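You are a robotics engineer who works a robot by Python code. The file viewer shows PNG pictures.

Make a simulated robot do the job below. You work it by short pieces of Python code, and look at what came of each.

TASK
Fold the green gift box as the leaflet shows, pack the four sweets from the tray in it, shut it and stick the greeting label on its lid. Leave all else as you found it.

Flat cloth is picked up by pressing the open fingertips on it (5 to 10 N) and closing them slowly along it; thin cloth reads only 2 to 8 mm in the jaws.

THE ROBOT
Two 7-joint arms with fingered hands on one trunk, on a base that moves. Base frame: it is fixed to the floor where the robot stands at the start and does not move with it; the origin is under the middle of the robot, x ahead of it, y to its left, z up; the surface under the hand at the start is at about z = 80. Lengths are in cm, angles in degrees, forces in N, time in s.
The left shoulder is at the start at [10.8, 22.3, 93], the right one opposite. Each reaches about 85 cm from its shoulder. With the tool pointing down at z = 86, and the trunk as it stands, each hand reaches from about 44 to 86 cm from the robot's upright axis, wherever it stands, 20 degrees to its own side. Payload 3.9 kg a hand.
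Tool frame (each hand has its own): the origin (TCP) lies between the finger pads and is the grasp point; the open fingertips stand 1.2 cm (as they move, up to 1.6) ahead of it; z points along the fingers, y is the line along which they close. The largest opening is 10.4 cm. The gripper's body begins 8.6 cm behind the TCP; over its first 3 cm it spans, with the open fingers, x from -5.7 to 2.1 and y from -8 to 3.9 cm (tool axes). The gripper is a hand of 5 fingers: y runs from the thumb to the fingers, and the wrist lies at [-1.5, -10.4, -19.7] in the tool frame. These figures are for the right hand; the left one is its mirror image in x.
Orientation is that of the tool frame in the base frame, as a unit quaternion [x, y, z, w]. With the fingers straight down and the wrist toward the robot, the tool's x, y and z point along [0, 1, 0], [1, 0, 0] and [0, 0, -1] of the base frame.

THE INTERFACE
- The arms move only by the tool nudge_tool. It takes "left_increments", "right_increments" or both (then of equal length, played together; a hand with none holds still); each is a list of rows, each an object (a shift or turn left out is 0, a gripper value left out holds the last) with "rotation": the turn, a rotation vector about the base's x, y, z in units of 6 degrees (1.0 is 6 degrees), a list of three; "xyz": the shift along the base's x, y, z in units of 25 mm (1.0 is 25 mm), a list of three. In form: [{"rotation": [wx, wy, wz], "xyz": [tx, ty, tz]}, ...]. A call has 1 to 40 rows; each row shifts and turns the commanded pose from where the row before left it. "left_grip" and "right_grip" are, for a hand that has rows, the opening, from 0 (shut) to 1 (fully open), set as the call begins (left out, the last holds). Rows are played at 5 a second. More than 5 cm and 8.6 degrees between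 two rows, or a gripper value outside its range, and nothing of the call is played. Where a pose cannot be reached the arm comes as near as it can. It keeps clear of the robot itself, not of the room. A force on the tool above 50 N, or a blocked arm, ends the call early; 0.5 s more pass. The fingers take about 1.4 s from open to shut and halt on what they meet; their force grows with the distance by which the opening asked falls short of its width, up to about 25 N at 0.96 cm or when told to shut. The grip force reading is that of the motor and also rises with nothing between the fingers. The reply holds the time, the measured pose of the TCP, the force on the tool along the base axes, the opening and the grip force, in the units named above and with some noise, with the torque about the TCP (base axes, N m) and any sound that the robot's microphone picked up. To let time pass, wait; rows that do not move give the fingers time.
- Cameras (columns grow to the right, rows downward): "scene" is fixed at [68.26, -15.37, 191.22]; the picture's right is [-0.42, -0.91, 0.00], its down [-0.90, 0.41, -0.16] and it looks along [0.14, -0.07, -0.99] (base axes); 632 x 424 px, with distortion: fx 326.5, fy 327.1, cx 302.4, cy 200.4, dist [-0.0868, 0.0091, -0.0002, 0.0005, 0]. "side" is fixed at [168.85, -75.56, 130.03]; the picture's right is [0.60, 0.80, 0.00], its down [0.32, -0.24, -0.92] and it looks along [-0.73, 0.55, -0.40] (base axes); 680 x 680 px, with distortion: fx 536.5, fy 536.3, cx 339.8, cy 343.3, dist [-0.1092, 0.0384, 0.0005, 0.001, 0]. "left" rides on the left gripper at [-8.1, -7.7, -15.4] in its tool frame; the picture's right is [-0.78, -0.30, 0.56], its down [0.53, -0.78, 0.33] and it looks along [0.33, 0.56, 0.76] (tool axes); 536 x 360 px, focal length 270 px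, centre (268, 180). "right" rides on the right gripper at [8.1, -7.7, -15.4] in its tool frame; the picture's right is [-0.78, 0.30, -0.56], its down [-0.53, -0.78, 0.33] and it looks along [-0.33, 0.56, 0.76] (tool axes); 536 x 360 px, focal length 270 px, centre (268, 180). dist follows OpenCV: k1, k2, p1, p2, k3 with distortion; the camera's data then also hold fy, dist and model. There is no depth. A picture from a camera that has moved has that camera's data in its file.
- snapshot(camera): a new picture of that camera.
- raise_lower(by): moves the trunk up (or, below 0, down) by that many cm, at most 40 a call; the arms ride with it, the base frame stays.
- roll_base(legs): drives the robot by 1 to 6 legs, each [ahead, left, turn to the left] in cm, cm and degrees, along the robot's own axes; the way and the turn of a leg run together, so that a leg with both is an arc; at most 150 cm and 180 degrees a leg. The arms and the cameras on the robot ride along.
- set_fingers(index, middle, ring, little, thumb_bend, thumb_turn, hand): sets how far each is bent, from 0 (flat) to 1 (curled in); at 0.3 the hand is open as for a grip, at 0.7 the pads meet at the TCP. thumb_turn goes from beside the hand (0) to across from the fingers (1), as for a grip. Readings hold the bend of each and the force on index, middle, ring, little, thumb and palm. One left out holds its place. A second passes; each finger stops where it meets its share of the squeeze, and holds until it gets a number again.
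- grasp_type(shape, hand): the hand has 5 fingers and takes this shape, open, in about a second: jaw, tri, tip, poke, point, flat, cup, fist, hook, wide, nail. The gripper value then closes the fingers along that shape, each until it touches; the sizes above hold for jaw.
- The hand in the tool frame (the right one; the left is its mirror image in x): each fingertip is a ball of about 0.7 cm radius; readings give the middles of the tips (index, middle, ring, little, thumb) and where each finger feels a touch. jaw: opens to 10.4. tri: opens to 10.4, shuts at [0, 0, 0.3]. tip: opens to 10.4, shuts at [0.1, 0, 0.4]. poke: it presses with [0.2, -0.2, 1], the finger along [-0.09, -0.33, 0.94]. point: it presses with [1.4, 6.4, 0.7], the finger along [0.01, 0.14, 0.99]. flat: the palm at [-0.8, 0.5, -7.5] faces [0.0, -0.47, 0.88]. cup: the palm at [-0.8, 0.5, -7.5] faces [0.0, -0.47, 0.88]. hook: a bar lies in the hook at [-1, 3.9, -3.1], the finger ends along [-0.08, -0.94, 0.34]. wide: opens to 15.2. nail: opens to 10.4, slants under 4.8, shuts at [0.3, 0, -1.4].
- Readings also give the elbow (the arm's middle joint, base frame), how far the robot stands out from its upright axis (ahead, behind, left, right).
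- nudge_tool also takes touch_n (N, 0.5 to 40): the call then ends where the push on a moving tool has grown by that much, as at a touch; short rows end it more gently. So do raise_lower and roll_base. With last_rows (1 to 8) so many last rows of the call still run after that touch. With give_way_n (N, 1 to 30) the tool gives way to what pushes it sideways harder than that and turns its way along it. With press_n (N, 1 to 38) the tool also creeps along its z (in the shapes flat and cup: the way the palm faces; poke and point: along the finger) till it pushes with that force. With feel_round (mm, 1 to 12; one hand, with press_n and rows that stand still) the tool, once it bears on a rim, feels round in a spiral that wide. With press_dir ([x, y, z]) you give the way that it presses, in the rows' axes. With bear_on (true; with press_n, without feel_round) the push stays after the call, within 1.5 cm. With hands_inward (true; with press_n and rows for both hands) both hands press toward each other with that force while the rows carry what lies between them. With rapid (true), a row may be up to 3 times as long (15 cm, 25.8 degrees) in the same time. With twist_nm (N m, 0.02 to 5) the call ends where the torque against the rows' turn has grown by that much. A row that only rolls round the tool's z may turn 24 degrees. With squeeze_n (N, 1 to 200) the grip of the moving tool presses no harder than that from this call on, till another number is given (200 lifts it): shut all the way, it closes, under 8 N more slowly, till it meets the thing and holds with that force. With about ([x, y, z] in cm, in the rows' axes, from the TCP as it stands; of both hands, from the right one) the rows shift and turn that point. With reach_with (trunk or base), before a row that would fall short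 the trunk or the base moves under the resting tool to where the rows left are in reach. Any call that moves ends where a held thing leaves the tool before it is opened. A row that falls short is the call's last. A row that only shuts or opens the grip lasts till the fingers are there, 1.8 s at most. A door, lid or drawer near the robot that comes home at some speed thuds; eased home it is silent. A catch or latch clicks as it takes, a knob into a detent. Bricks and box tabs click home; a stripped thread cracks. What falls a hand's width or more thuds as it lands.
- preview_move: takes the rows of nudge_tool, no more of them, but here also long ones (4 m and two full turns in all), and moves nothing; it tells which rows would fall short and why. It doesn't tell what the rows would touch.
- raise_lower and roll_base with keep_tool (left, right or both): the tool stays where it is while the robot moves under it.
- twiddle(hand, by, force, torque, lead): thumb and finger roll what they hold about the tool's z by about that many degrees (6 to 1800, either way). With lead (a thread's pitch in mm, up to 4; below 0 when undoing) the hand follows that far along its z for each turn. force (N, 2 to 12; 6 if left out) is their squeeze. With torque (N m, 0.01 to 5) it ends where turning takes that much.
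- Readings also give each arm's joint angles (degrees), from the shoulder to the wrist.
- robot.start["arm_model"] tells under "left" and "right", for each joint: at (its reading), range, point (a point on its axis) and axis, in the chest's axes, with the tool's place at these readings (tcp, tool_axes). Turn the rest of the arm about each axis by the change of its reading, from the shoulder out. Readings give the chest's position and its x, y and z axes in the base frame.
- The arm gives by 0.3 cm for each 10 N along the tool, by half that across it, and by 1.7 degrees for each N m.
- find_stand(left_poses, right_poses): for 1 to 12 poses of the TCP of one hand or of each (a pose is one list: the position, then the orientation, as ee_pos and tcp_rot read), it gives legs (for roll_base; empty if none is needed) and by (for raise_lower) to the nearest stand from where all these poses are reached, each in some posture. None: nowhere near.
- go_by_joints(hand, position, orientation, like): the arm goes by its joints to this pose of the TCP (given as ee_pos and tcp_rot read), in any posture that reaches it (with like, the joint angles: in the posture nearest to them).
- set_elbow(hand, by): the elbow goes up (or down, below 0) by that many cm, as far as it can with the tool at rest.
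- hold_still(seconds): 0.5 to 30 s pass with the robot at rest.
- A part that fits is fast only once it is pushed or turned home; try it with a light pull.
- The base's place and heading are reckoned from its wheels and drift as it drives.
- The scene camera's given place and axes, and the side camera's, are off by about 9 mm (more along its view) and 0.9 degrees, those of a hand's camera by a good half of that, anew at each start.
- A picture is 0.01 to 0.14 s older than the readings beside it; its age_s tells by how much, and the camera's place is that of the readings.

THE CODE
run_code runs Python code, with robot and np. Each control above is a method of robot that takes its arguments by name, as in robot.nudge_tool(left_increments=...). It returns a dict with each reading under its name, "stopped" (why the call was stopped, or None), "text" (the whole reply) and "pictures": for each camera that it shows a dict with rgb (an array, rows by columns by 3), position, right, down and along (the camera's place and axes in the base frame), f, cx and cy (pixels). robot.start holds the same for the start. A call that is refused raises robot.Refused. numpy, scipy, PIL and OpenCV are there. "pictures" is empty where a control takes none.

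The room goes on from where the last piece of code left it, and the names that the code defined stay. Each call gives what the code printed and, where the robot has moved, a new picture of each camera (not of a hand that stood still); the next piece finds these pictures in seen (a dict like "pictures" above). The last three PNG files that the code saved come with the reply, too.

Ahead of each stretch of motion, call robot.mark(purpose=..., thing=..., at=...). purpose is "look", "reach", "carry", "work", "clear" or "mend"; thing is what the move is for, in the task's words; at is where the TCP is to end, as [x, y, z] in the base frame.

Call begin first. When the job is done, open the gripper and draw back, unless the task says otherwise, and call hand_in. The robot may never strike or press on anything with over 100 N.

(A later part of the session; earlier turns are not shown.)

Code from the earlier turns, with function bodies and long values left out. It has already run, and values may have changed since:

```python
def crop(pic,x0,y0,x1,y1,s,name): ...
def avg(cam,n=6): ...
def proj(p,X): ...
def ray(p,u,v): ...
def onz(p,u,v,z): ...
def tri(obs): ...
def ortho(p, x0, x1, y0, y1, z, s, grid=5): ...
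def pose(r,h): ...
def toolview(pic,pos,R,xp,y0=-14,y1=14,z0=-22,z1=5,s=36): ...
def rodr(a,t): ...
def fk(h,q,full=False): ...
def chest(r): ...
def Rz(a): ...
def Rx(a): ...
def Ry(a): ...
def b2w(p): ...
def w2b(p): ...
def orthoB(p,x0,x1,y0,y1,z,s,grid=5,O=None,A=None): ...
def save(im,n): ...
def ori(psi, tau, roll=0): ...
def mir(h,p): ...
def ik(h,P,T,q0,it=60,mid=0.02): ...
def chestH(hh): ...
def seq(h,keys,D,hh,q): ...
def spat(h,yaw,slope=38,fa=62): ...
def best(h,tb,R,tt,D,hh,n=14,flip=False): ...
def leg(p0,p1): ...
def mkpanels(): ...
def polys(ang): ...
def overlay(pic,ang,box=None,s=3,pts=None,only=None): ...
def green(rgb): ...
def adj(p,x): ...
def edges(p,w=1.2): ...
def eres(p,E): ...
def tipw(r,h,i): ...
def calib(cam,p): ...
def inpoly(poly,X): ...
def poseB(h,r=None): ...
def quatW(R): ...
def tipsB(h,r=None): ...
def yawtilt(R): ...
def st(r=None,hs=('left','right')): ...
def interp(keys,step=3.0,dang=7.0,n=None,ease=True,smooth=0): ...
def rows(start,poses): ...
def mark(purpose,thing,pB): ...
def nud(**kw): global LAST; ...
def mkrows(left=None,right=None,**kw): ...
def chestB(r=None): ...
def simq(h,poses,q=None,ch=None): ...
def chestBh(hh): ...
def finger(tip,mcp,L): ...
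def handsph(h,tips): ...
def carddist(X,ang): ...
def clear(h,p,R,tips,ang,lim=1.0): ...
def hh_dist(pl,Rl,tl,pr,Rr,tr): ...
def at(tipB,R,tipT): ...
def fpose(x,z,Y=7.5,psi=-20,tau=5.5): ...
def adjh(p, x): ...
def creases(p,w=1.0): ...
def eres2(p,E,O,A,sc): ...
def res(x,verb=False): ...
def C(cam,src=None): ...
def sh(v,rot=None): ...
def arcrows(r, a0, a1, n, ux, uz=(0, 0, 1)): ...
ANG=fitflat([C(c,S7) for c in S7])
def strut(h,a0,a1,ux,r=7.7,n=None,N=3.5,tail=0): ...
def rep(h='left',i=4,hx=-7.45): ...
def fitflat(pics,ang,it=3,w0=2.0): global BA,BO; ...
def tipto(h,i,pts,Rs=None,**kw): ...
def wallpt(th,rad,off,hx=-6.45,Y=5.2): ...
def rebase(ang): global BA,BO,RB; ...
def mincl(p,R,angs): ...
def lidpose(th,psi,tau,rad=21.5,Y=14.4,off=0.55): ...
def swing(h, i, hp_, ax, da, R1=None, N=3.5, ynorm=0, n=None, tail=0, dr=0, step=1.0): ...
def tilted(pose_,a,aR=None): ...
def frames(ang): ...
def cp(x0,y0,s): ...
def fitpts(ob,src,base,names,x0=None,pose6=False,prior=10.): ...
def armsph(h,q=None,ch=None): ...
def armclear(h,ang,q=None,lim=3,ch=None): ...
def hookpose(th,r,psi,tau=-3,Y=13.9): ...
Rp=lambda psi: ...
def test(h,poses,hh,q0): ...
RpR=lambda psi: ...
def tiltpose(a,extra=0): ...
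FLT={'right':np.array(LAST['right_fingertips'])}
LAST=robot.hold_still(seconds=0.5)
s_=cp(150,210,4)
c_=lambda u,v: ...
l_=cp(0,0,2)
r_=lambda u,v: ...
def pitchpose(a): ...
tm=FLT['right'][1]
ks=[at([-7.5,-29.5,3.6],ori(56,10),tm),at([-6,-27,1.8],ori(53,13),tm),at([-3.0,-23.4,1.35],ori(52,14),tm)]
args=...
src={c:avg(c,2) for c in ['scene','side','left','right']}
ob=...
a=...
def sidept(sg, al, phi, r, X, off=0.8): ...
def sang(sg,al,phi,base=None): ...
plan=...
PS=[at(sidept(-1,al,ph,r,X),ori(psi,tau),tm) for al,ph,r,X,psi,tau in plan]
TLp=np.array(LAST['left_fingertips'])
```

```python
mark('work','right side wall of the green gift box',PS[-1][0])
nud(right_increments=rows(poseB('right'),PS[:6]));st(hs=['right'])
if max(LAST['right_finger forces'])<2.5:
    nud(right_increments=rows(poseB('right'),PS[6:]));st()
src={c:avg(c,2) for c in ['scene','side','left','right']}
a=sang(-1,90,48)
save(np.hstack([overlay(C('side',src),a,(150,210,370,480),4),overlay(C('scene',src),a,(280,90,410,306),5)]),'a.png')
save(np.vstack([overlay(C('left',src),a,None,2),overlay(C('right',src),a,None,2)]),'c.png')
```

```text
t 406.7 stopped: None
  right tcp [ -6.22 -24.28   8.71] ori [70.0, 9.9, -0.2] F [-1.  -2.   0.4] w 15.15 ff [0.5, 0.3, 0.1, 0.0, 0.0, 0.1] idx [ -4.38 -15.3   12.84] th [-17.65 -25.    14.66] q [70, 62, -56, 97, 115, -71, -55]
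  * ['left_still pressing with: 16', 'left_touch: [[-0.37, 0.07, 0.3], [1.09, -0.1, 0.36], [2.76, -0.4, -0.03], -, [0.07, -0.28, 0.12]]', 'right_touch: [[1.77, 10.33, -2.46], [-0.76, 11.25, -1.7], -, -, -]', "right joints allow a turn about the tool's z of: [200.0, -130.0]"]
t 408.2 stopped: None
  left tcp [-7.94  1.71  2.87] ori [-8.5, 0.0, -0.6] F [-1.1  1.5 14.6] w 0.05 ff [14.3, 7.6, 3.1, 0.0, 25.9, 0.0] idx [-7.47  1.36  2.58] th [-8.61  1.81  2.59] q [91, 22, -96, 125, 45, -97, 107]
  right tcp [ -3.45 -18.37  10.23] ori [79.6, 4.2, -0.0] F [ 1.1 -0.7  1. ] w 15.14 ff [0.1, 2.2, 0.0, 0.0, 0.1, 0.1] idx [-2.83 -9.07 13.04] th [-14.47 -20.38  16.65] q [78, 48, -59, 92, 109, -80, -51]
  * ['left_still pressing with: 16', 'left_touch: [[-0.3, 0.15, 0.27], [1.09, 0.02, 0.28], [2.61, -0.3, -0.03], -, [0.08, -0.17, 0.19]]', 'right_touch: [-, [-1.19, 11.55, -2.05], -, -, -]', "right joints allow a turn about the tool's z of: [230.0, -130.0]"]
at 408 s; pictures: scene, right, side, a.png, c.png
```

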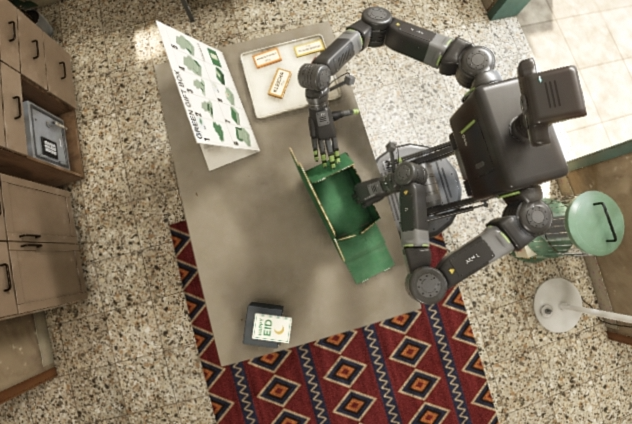

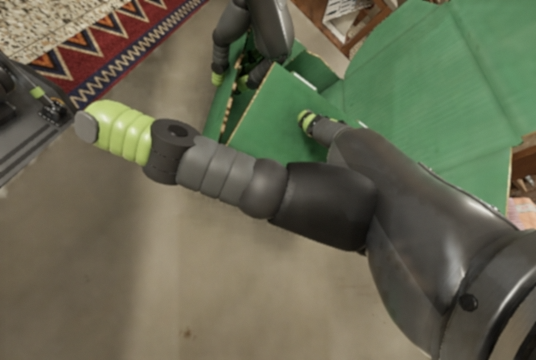

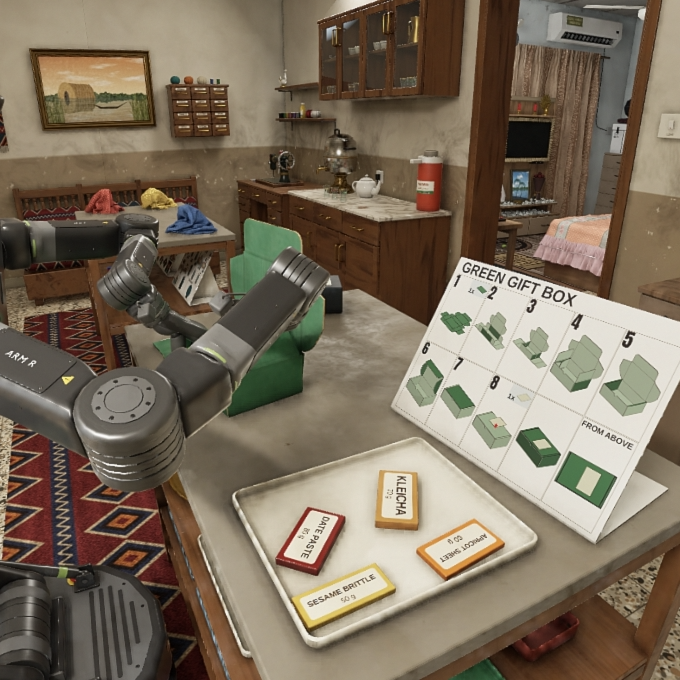

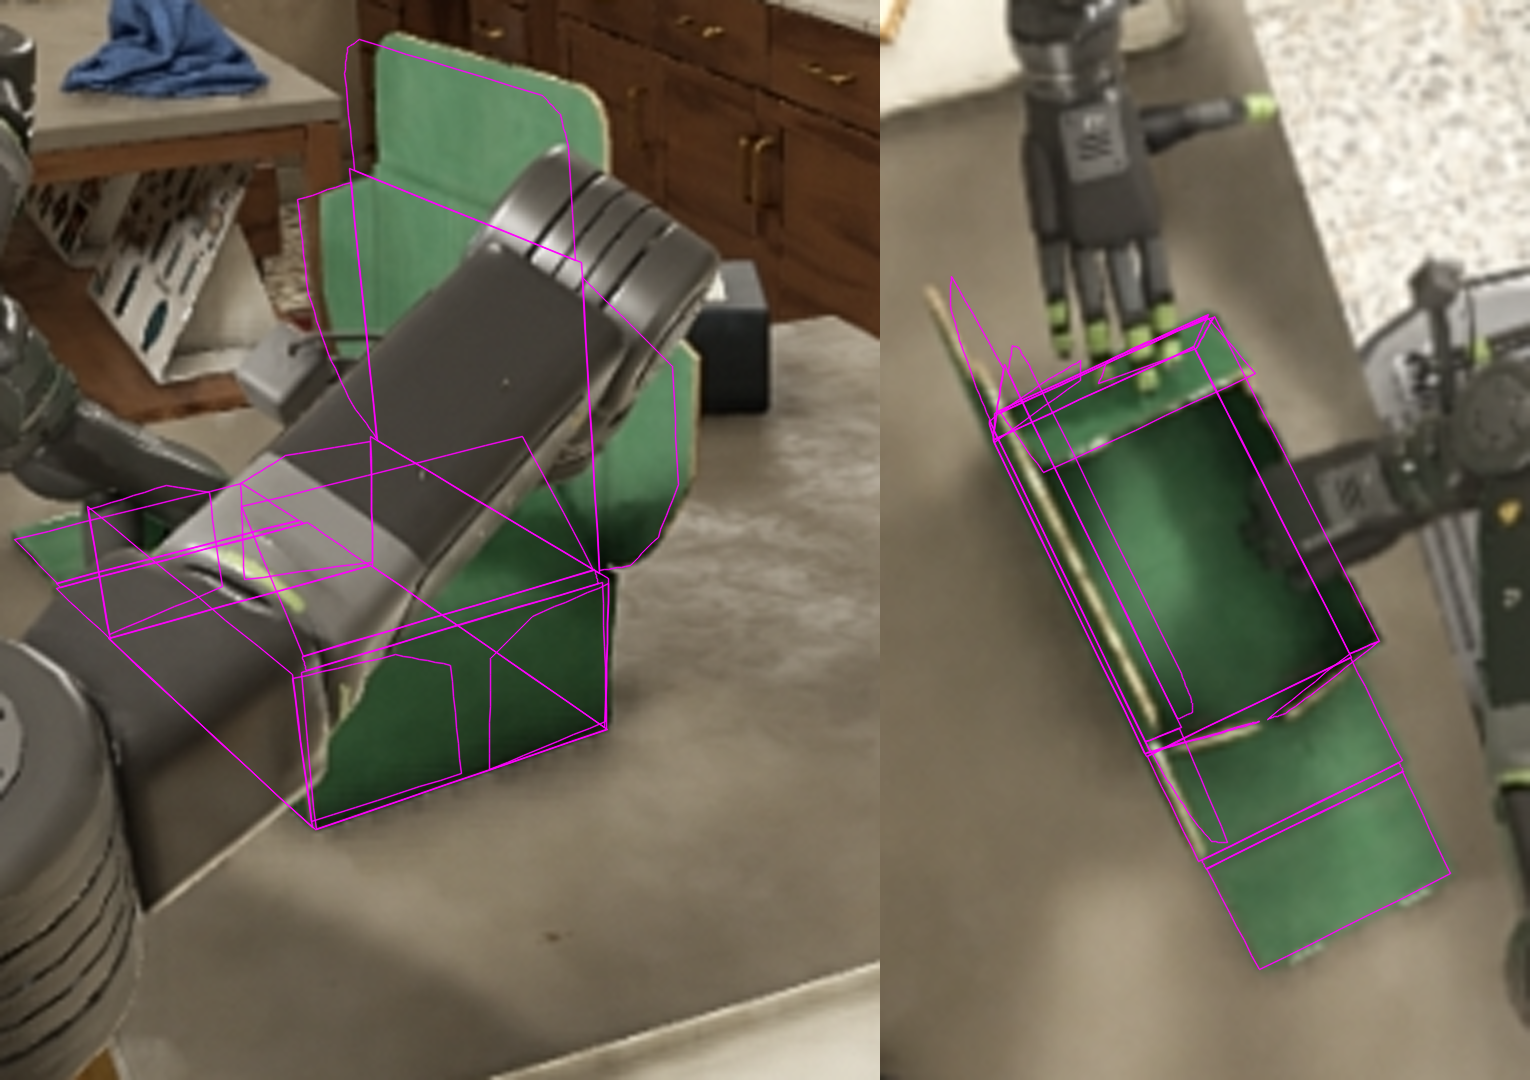

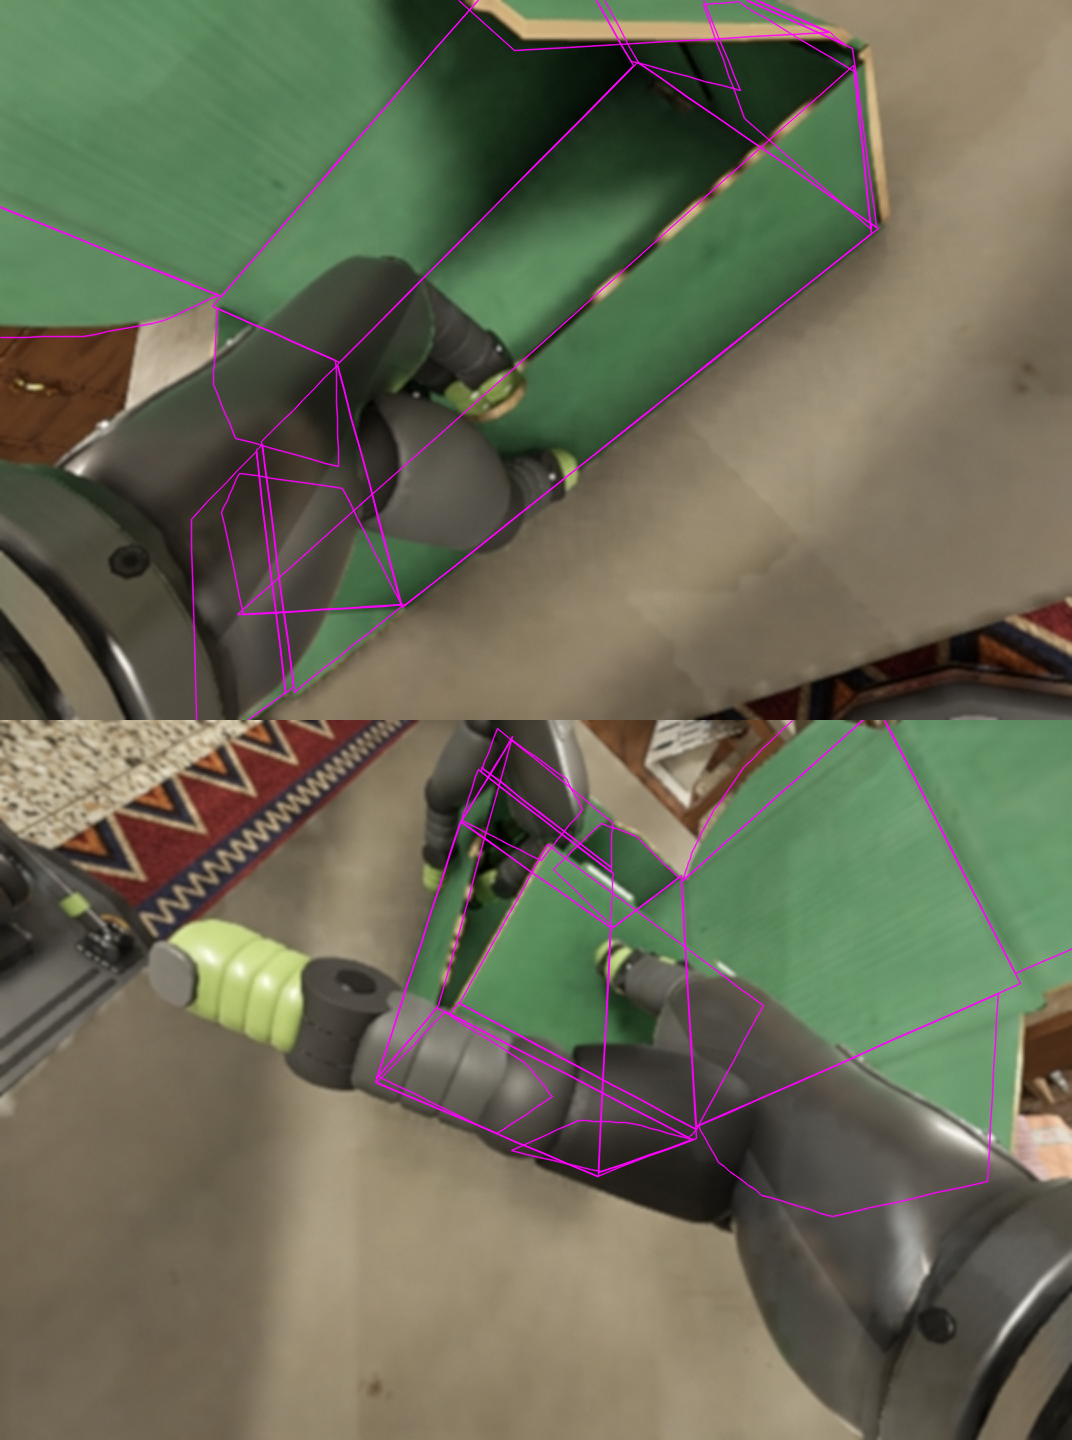

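```python
p,R=poseB('right');tj=np.array([-1.1,4.2,0.45])
p1,R1=at(sidept(-1,90,48,5.0,-0.3),ori(81,3),tj);d=p1-p
PS=[(p+np.array([d[0]*f,d[1]*f,d[2]*g]),R1) for f,g in [(0.1,0.5),(0.28,0.9),(0.47,1),(0.66,1),(0.84,1),(1,1)]]
mark('work','inner panel of the right side wall',p1)
nud(right_increments=rows((p,R),PS),right_grip=0.47);st(hs=['right']);print(LAST['right_fingertips'],LAST['right_bend'],tipsB('right').round(1))
src={c:avg(c,1) for c in ['left','right']}
a=sang(-1,90,48)
save(np.vstack([overlay(C('left',src),a,None,2),overlay(C('right',src),a,None,2)]),'c.png')
```

```text
t 410.2 stopped: None
  right tcp [ -2.03 -12.49  12.59] ori [81.3, 2.9, -0.1] F [ 0.4 -0.8  2.4] w 7.2 ff [2.6, 0.0, 0.0, 0.0, 0.1, 0.0] idx [-1.94 -8.34 12.43] th [ -2.75 -16.77  12.05] q [82, 40, -61, 92, 106, -80, -44]
  * ['left_still pressing with: 16', 'left_touch: [[-1.04, 0.23, 0.26], [1.0, -0.22, 0.25], [2.62, -0.3, 0.05], -, [-0.23, -0.15, 0.27]]', 'right_touch: [[0.88, 4.39, 1.2], -, -, -, -]', "right joints allow a turn about the tool's z of: [230.0, -130.0]"]
[[0.55, 4.1, 0.37], [-1.13, 4.17, 0.37], [-2.67, 4.4, 0.0], [-4.24, 4.48, -1.32], [0.07, -4.36, 0.32]] [0.44, 0.43, 0.42, 0.43, 0.41, 0.99] [[ -1.9  -8.3  12.4]
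 [ -0.3  -8.5  12.4]
 [  1.3  -8.6  12.8]
 [  2.8  -8.8  14.1]
 [ -2.8 -16.8  12. ]]
at 411 s; pictures: scene, right, side, c.png
```

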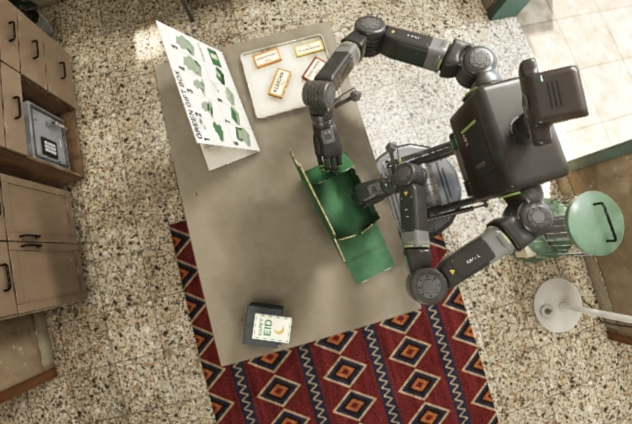

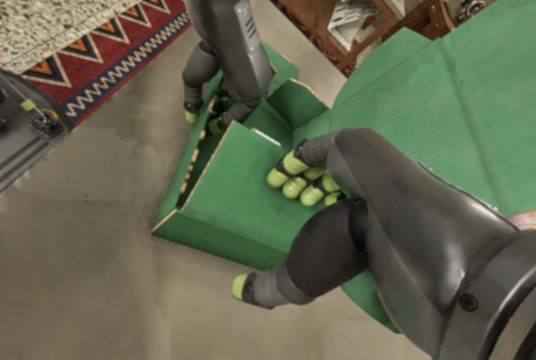

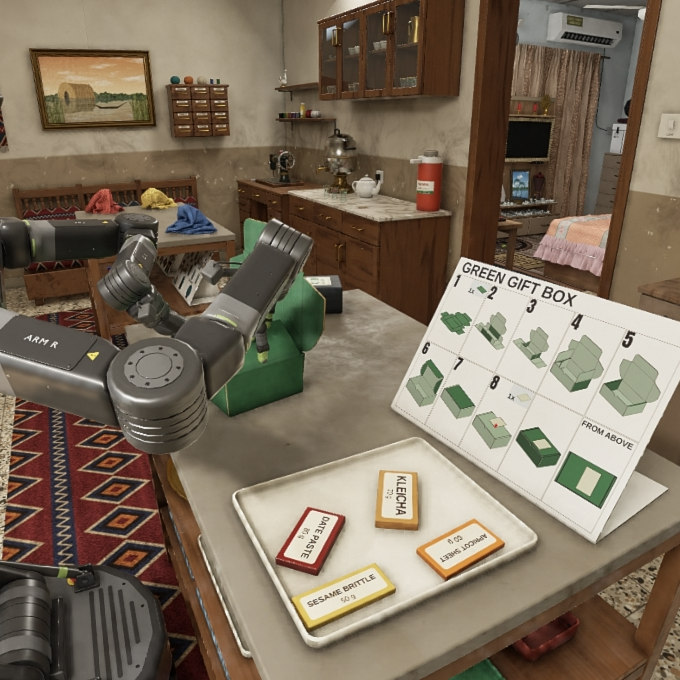

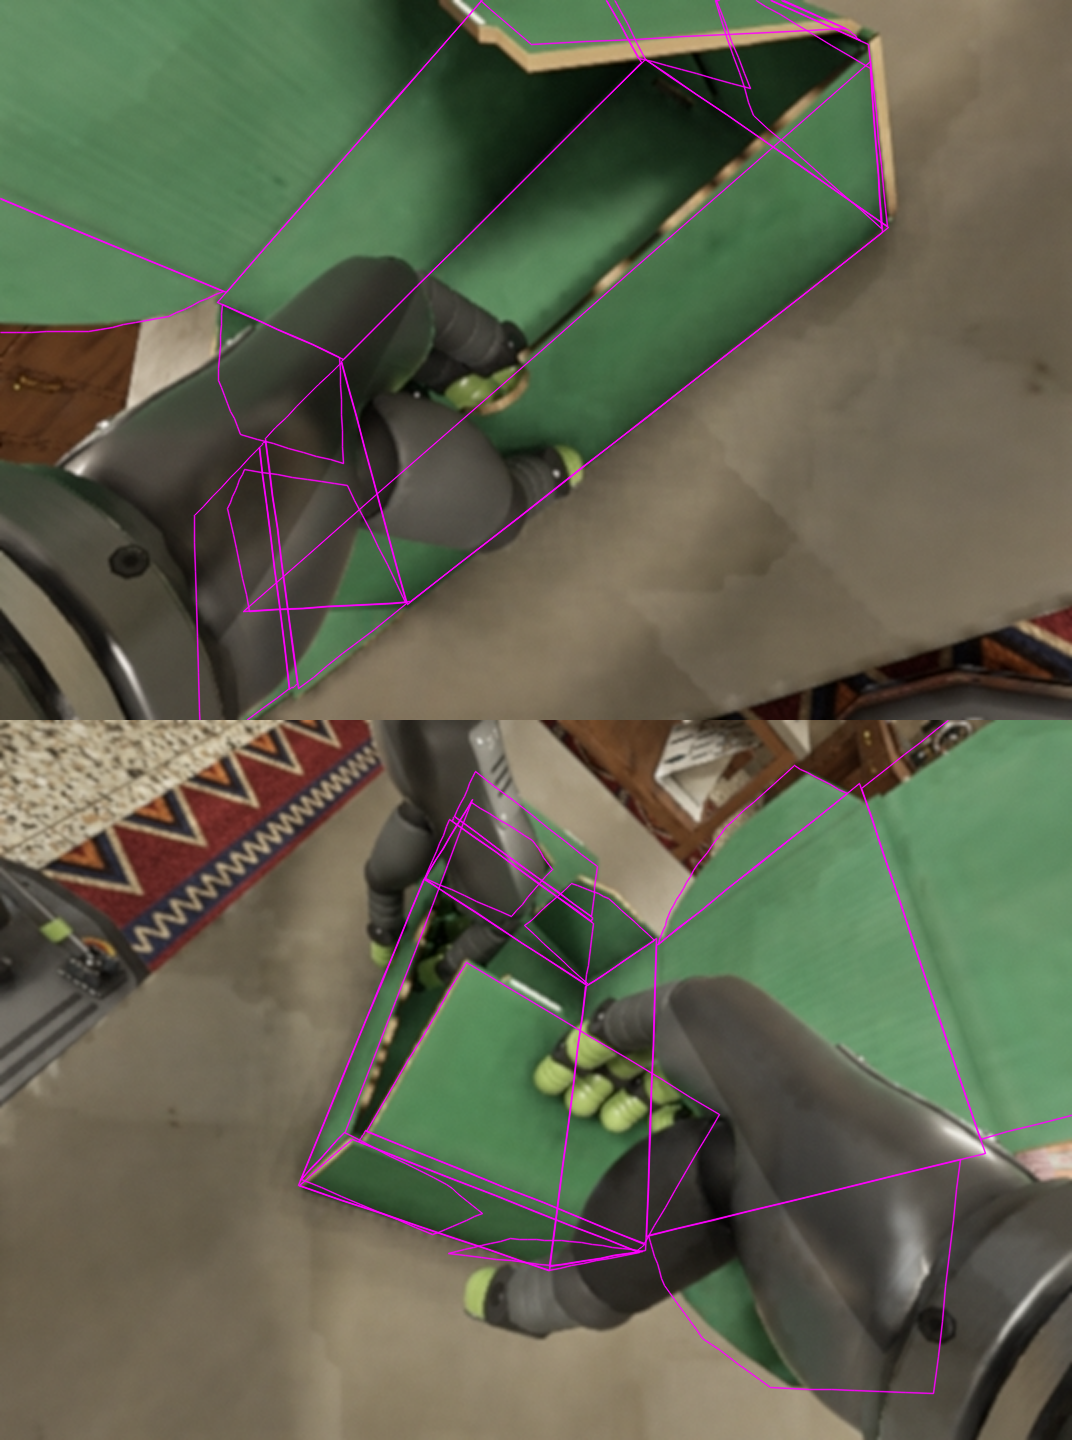

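```python
ti_=np.array(LAST['right_fingertips'][0])
PS=[at(sidept(-1,90,ph,r,-1.5),ori(psi,tau),ti_) for ph,r,psi,tau in [(60,5.2,82,3),(71,5.3,83,3),(82,5.4,84,4),(92,5.4,84,5),(102,5.4,84,6),(112,5.4,84,7)]]
print([np.round(p+R@np.array(LAST['right_fingertips'][4]),1) for p,R in PS])
mark('work','inner panel of the right side wall',PS[-1][0])
nud(right_increments=rows(poseB('right'),PS),touch_n=7);st();print(tipsB('right').round(1))
src={c:avg(c,2) for c in ['left','right','side','scene']}
a=sang(-1,90,112)
save(np.vstack([overlay(C('left',src),a,None,2),overlay(C('right',src),a,None,2)]),'c.png')
```

```text
[array([ -2.2, -16.1,  11.4]), array([ -2.1, -15.4,  10.5]), array([ -1.9, -14.8,   9.4]), array([ -1.9, -14.6,   8.3]), array([ -1.9, -14.5,   7.2]), array([ -1.9, -14.6,   6. ])]
t 413.7 stopped: None
  left tcp [-7.72  1.96  2.68] ori [-8.1, 0.2, -0.7] F [ 0.6  3.3 16.6] w 0.04 ff [18.0, 7.1, 2.6, 0.1, 26.8, 0.1] idx [-7.19  0.91  2.33] th [-8.5   1.73  2.45] q [91, 22, -97, 125, 44, -97, 107]
  right tcp [ -1.56 -10.12   7.08] ori [83.7, 7.2, -0.1] F [0.4 0.3 1.8] w 7.39 ff [0.0, 1.9, 0.0, 0.1, 0.0, 0.0] idx [-1.72 -5.73  7.25] th [ -2.1  -14.37   6.22] q [76, 38, -63, 90, 106, -74, -51]
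  * ['left_still pressing with: 16', 'left_touch: [[-1.05, 0.25, 0.39], [0.97, -0.12, 0.29], [2.64, -0.39, 0.04], -, [-0.17, -0.17, 0.22]]', 'right_touch: [-, [-1.52, 4.52, 1.3], -, -, -]', "right joints allow a turn about the tool's z of: [200.0, -130.0]"]
[[ -1.7  -5.7   7.3]
 [ -0.   -5.8   7.3]
 [  1.6  -6.1   7.6]
 [  3.1  -6.3   9. ]
 [ -2.1 -14.4   6.2]]
at 414 s; pictures: scene, right, side, c.png
```

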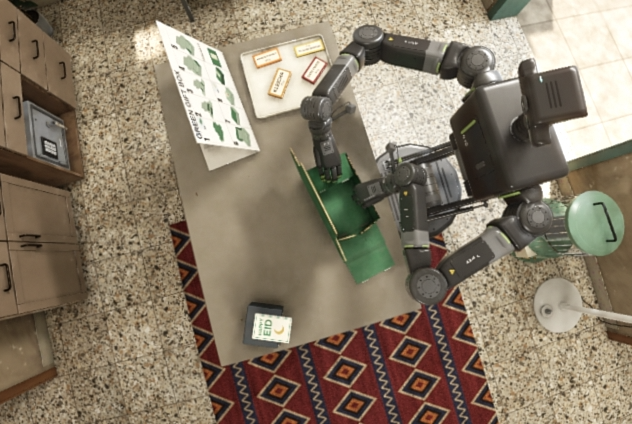

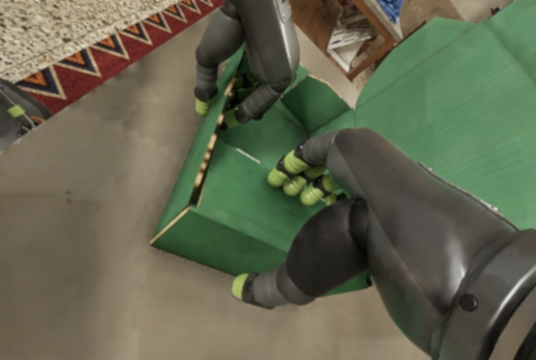

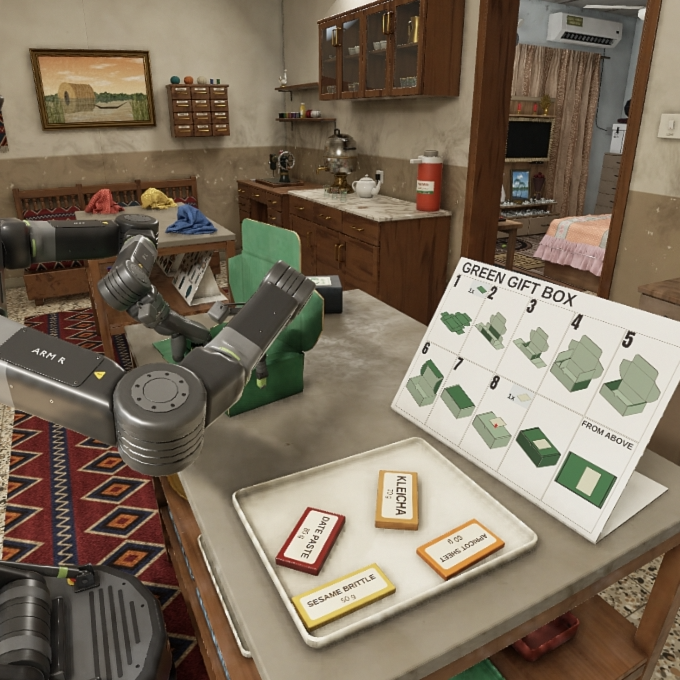

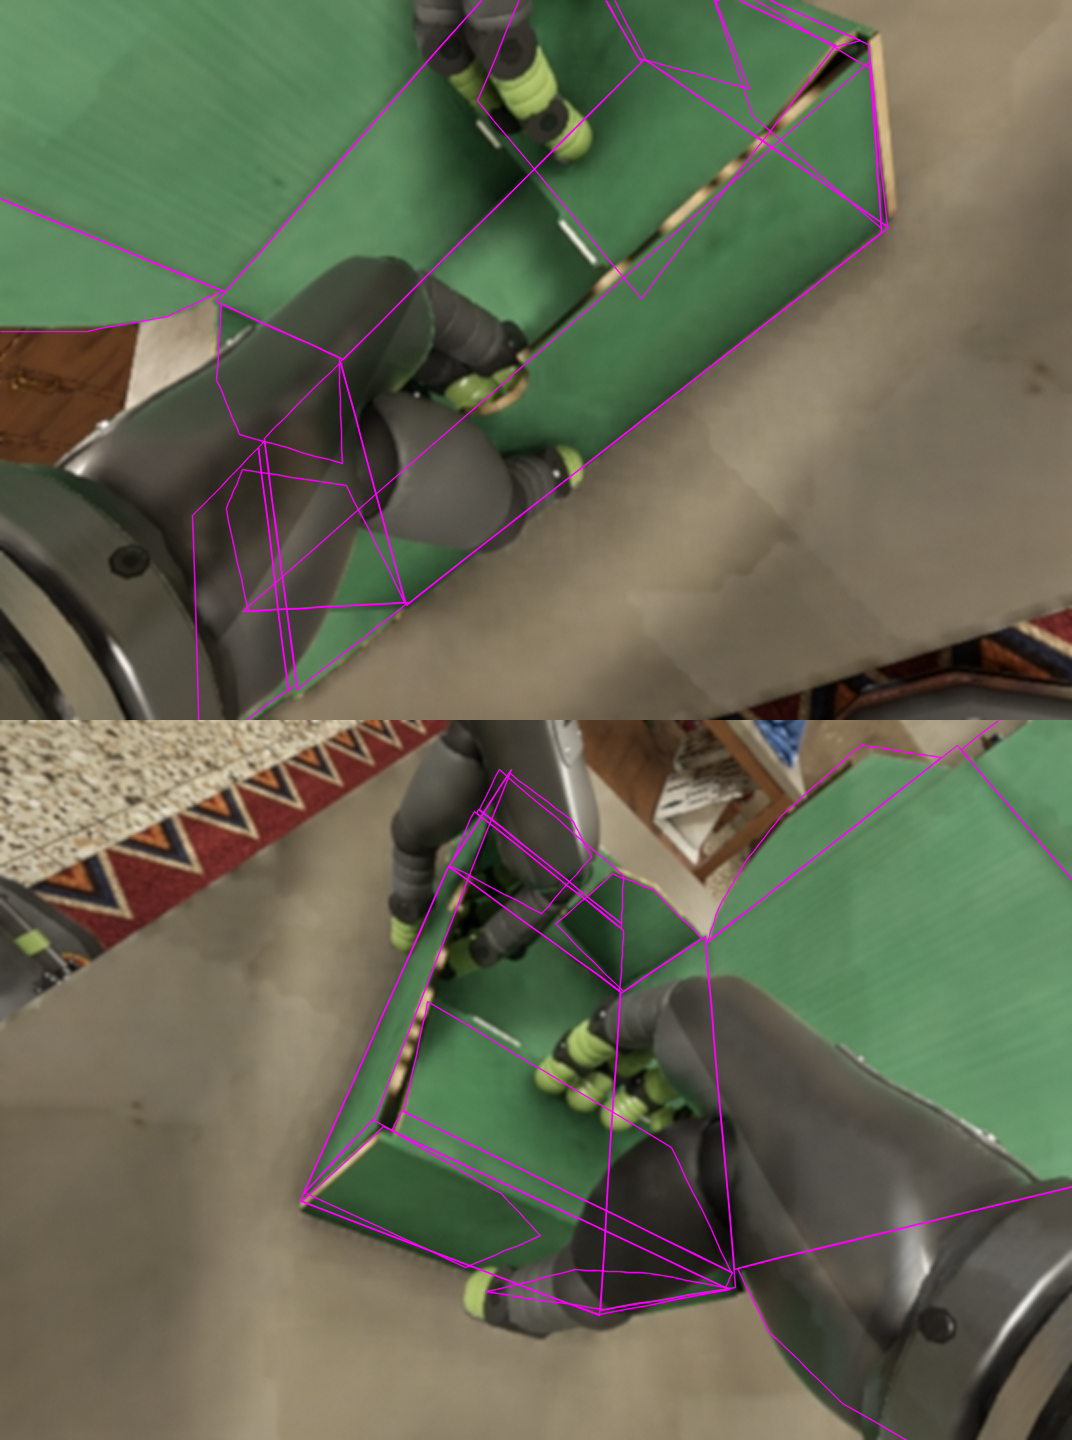

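```python
def tcpS(sg,s,h,X=-1.5): return np.array([X,sg*(12.05-s),h])
p,R=poseB('right')
mark('work','inner panel of the right side wall',tcpS(-1,0.3,3.0))
PS=[(tcpS(-1,2.0,6.2),ori(84,5)),(tcpS(-1,2.05,5.3),ori(85,3)),(tcpS(-1,2.05,4.4),ori(86,1))]
nud(right_increments=rows((p,R),PS),right_grip=4.8/15.2,squeeze_n=12);st(hs=['right']);print(tipsB('right').round(1))
p1=avg('left',1)
PS=[(tcpS(-1,1.4,3.9),ori(87,0)),(tcpS(-1,1.05,3.4),ori(87,0))]
nud(right_increments=rows(poseB('right'),PS)+[{}],right_grip=2.6/15.2);st();print(tipsB('right').round(1))
src={c:avg(c,2) for c in ['left','right']}
a=sang(-1,90,148)
save(np.vstack([overlay(C('left',src),a,None,2),overlay(C('right',src),a,None,2)]),'c.png')
```

```text
t 414.9 stopped: None
  right tcp [ -1.54 -10.21   4.32] ori [86.3, 1.0, 0.4] F [1.  2.3 1.4] w 5.12 ff [2.1, 0.0, 0.2, 0.0, 0.0, 0.0] idx [-1.93 -7.    3.99] th [ -1.86 -13.23   4.04] q [76, 36, -66, 88, 102, -76, -52]
  * ['left_still pressing with: 16', 'left_touch: [[-0.98, 0.29, 0.33], [0.97, -0.12, 0.27], [2.55, -0.41, -0.01], -, [-0.19, -0.17, 0.17]]', 'right_touch: [[0.53, 2.82, 0.77], -, -, -, -]', "right joints allow a turn about the tool's z of: [200.0, -130.0]"]
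[[ -1.9  -7.    4. ]
 [ -0.2  -6.7   4. ]
 [  1.4  -7.    4.4]
 [  2.8  -7.3   5.4]
 [ -1.9 -13.2   4. ]]
t 417.2 stopped: None
  left tcp [-7.73  1.94  2.67] ori [-8.3, 0.2, -0.8] F [ 1.1  5.2 17.1] w 0.04 ff [18.1, 7.1, 2.7, 0.0, 26.8, 0.0] idx [-7.2   0.89  2.33] th [-8.51  1.71  2.44] q [91, 22, -97, 125, 44, -97, 107]
  right tcp [ -1.42 -11.17   3.51] ori [86.7, -0.2, -0.3] F [ 0. -3. -1.] w 3.08 ff [2.0, 0.4, 0.0, 0.0, 5.8, 0.0] idx [-1.87 -8.86  3.19] th [ -1.53 -12.64   3.33] q [76, 36, -67, 88, 101, -76, -53]
  * ['left_still pressing with: 16', 'left_touch: [[-0.91, 0.13, 0.27], [0.92, -0.15, 0.28], [2.63, -0.37, 0.01], -, [-0.19, -0.18, 0.14]]', 'right_touch: [[0.66, 1.74, 0.53], [-1.2, 1.9, 0.55], -, -, [0.09, -1.0, 0.2]]', "right joints allow a turn about the tool's z of: [200.0, -130.0]"]
[[ -1.9  -8.9   3.2]
 [ -0.2  -8.7   3.1]
 [  1.4  -8.8   3.5]
 [  3.   -8.8   4.8]
 [ -1.5 -12.6   3.3]]
at 418 s; pictures: scene, right, side, c.png
```

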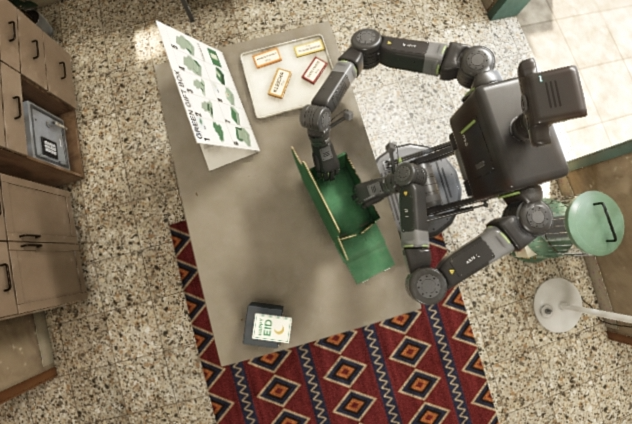

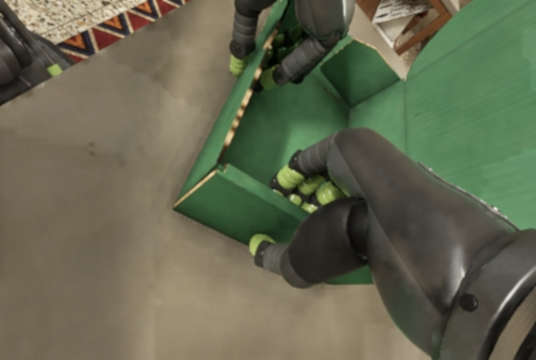

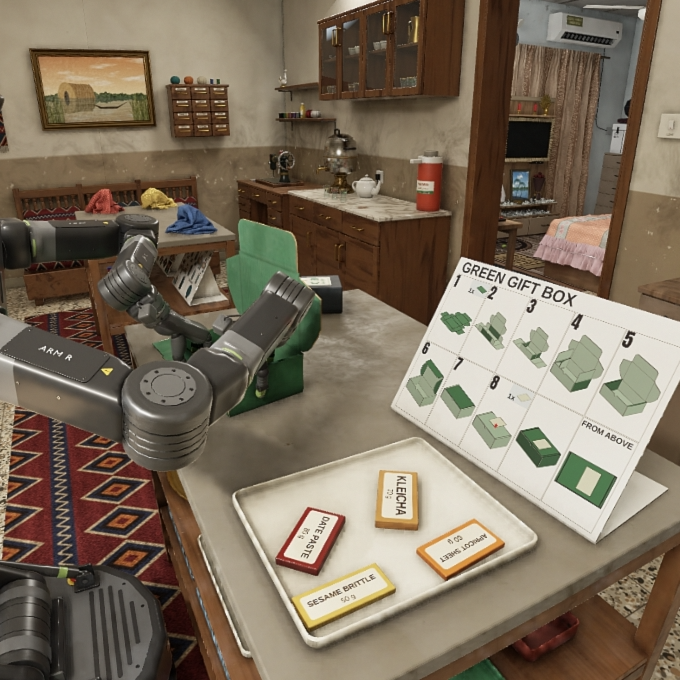

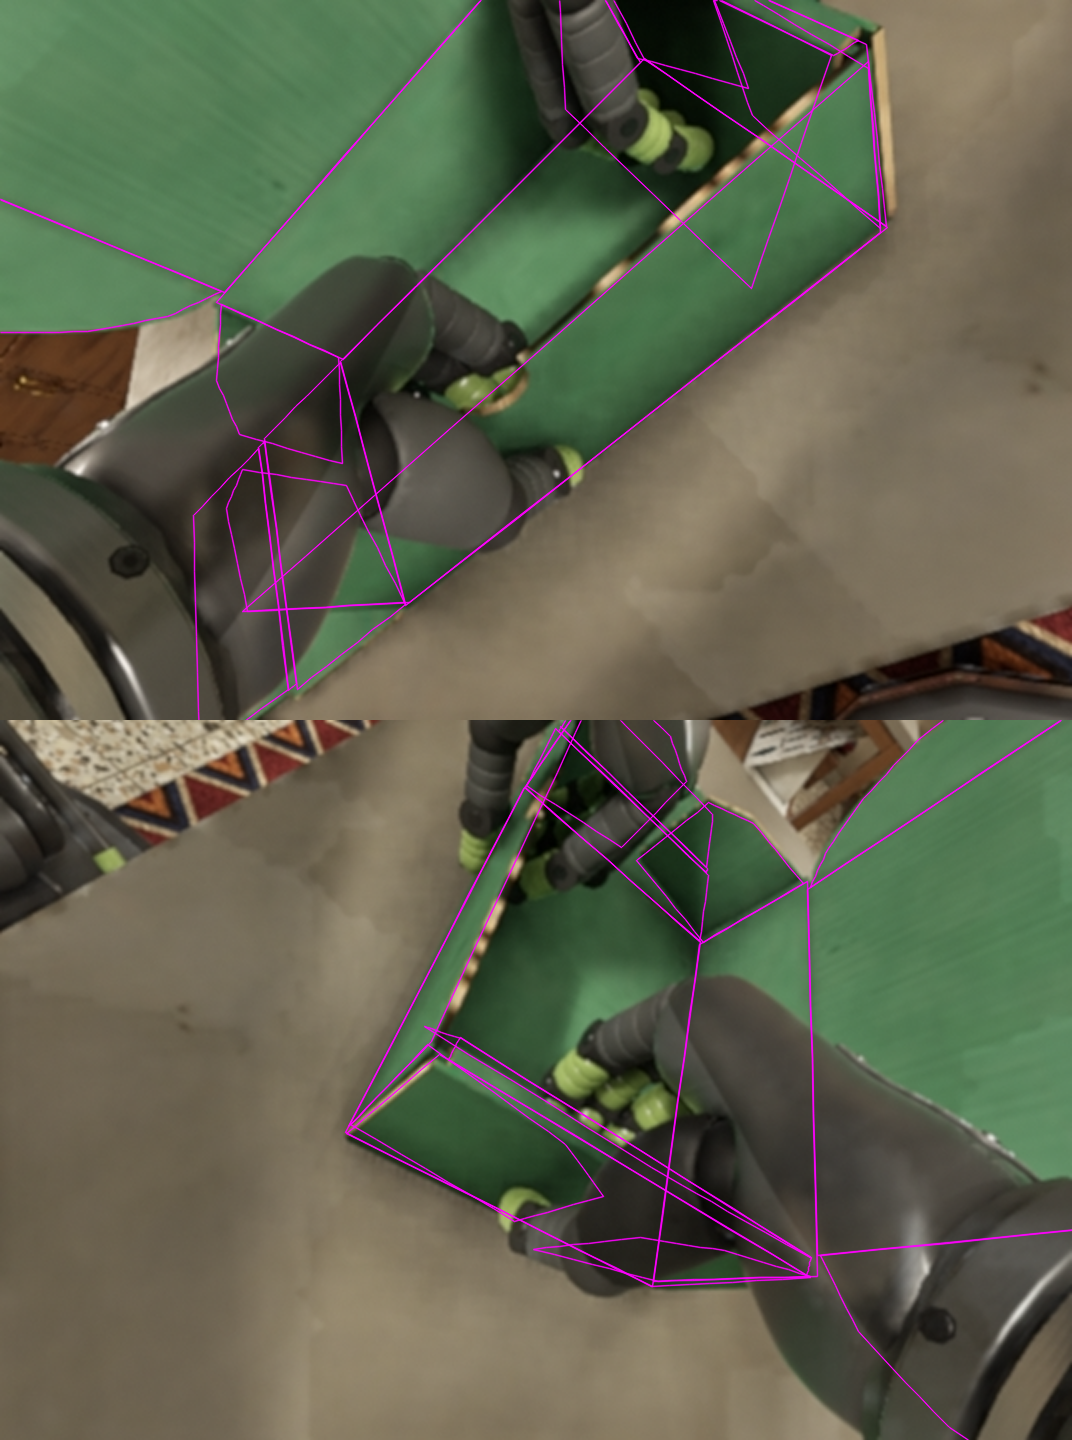

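```python
PS=[(tcpS(-1,0.5,3.0),ori(87,0)),(tcpS(-1,0.35,2.7),ori(87,0))]
nud(right_increments=rows(poseB('right'),PS)+[{}]*3,right_grip=0.0,squeeze_n=200);st();print(tipsB('right').round(2));print(LAST['text'][-400:])
src={c:avg(c,2) for c in ['left','right']}
a=sang(-1,90,180)
save(np.vstack([overlay(C('left',src),a,None,2),overlay(C('right',src),a,None,2)]),'c.png')
```

```text
t 419.1 stopped: None
  left tcp [-7.75  1.99  2.74] ori [-8.4, 0.2, -0.8] F [-0.7  3.  15.3] w 0.03 ff [16.3, 6.5, 2.3, 0.0, 26.2, 0.0] idx [-7.22  0.93  2.4 ] th [-8.53  1.76  2.51] q [91, 22, -97, 125, 44, -97, 107]
  right tcp [ -1.51 -11.47   3.39] ori [87.5, 0.3, 0.0] F [ 1.5 -0.3  5.7] w 2.53 ff [11.9, 5.4, 3.4, 0.0, 20.0, 0.0] idx [-2.02 -9.32  3.14] th [ -1.6  -12.67   3.29] q [75, 36, -66, 87, 102, -77, -55]
  * ['left_mean force: [-2.05, -0.52, 12.02]', 'left_still pressing with: 16', 'left_touch: [[-1.04, 0.21, 0.37], [0.99, -0.05, 0.28], [2.6, -0.36, -0.01], -, [-0.19, -0.25, 0.21]]', 'right_mean force: [-0.73, 0.64, 7.45]', 'right_touch: [[0.68, 1.67, 0.49], [-1.14, 1.72, 0.5], [-2.74, 1.73, 0.17], -, [0.12, -0.69, -0.02]]', "right joints allow a turn about the tool's z of: [200.0, -130.0]"]
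[[ -2.02  -9.32   3.14]
 [ -0.32  -9.25   3.08]
 [  1.33  -9.29   3.46]
 [  2.75  -9.51   4.61]
 [ -1.6  -12.67   3.29]]
4, 36.3, -66.3, 87.0, 101.8, -76.6, -54.8]
right_elbow: [117.29, -61.62, 98.43]
right joints allow a turn about the tool's z of: [200.0, -130.0]
trunk travel left (down, up): [-20.2, 19.0]
robot x, y, heading: [71.68, -83.19, 78.2]
stands out: [58.4, 41.4, 38.9, 48.1]
chest position: [71.86, -82.28, 109.05]
chest axes: [[0.2034, 0.9706, -0.129], [-0.9787, 0.2051, 0.0002], [0.0266, 0.1262, 0.9916]]
at 419 s; pictures: scene, right, side, c.png
```

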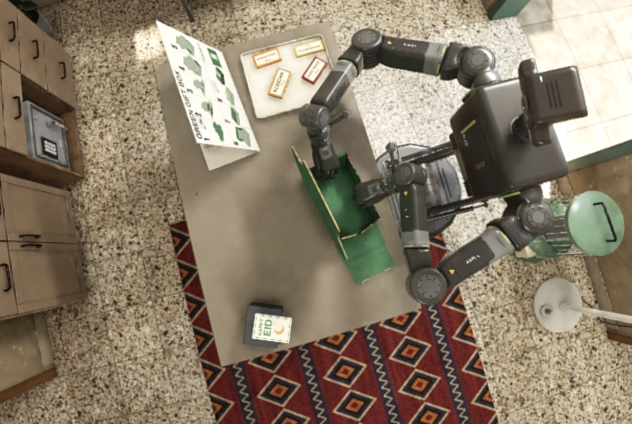

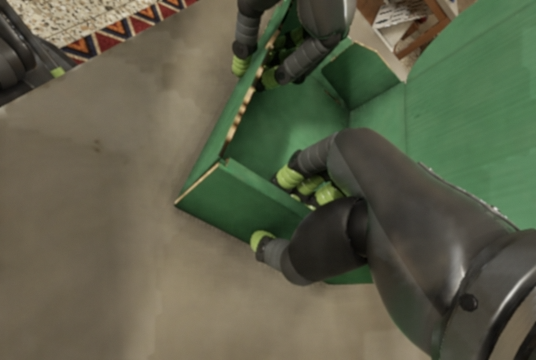

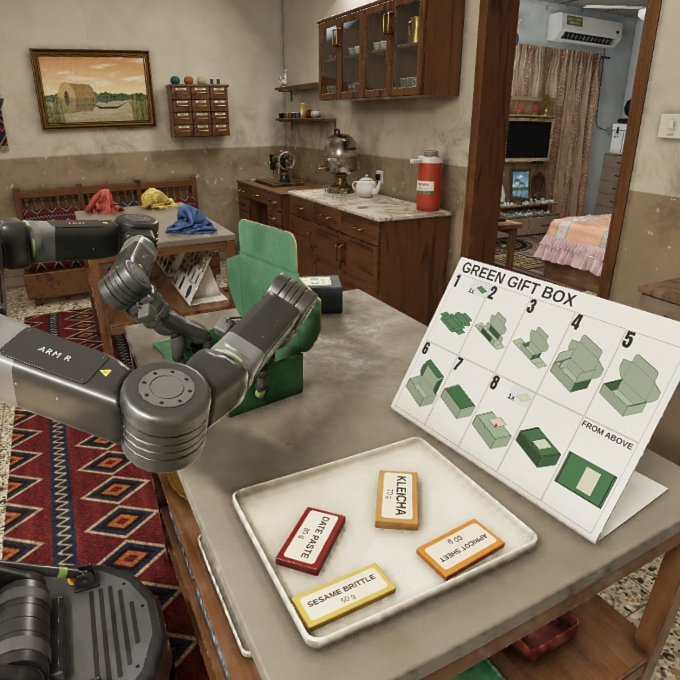

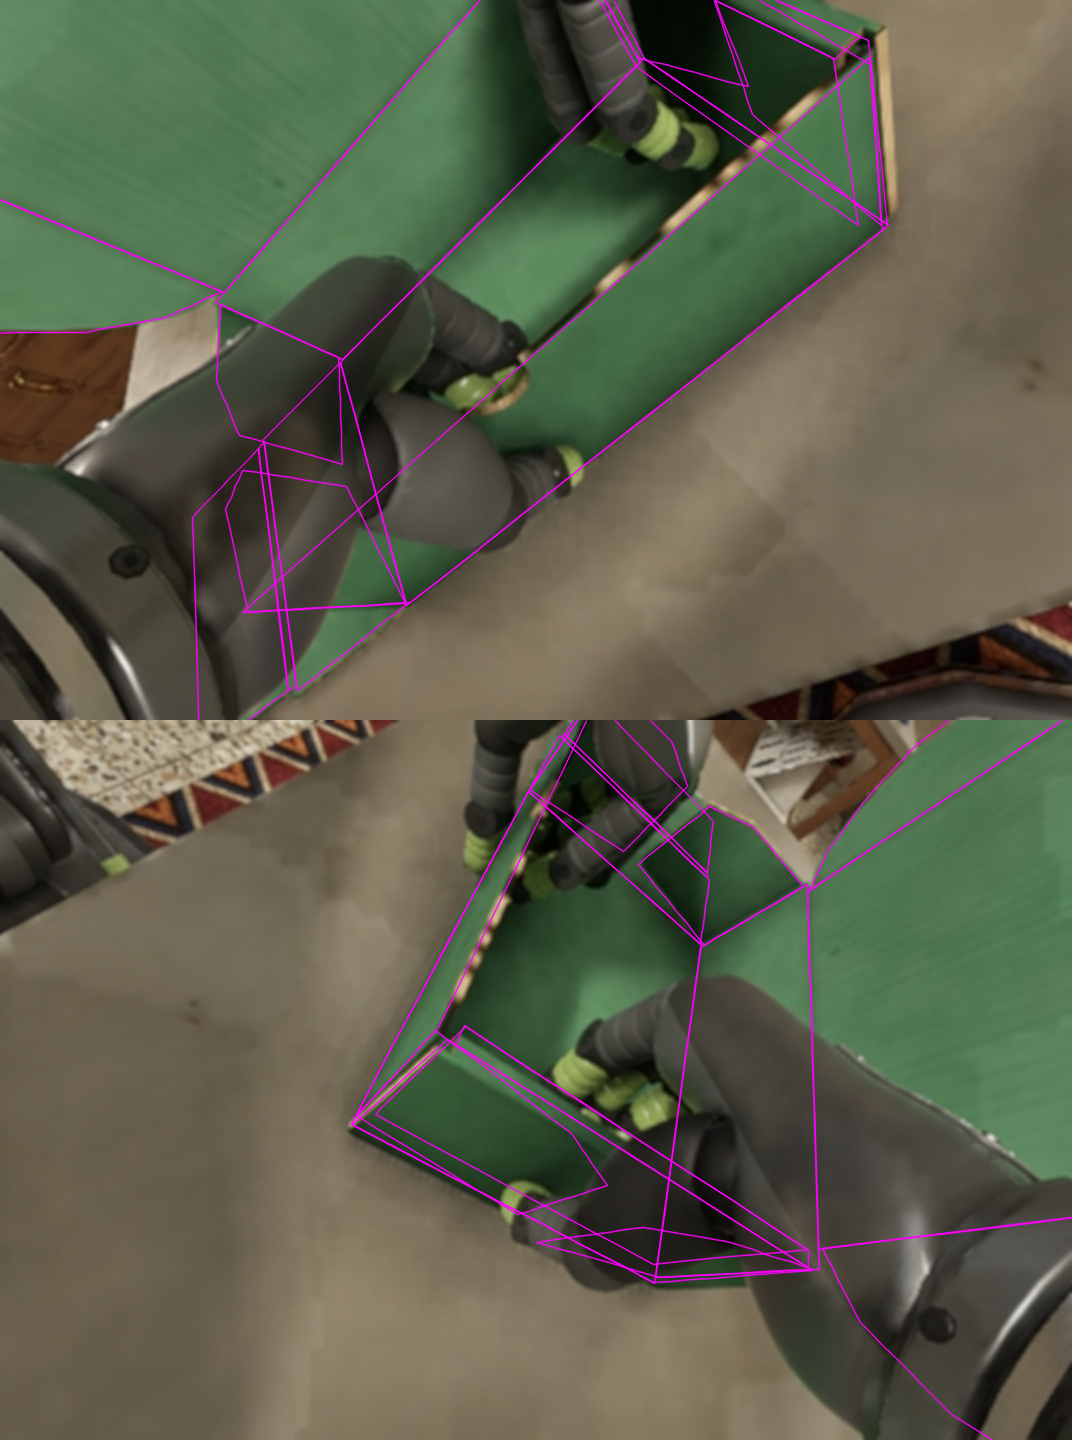

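```python
src={c:avg(c,6) for c in ['left','right']}
def en(im,g=0.6): return (255*(im/255.)**g).astype(np.uint8)
A1=en(overlay(C('left',src),None,(330,0,460,120),8));A2=en(overlay(C('right',src),None,(170,120,350,260),6))
save(A1,'a.png');save(A2,'b.png')
pl=C('left',src);print(w2b(pl['position']),w2b(C('right',src)['position']))
save(np.hstack([en(overlay(pl,dict(sang(-1,89,155),spR=s1,inR=155-s1),(390,0,460,70),7,only=['spR','inR','sideR'])) for s1 in (20,78,140)]),'c.png')
```

```text
[-16.91598039  -5.00674165  18.84953834] [-10.40206099 -19.81010174  19.10929692]
at 419 s; pictures: a.png, b.png, c.png
```

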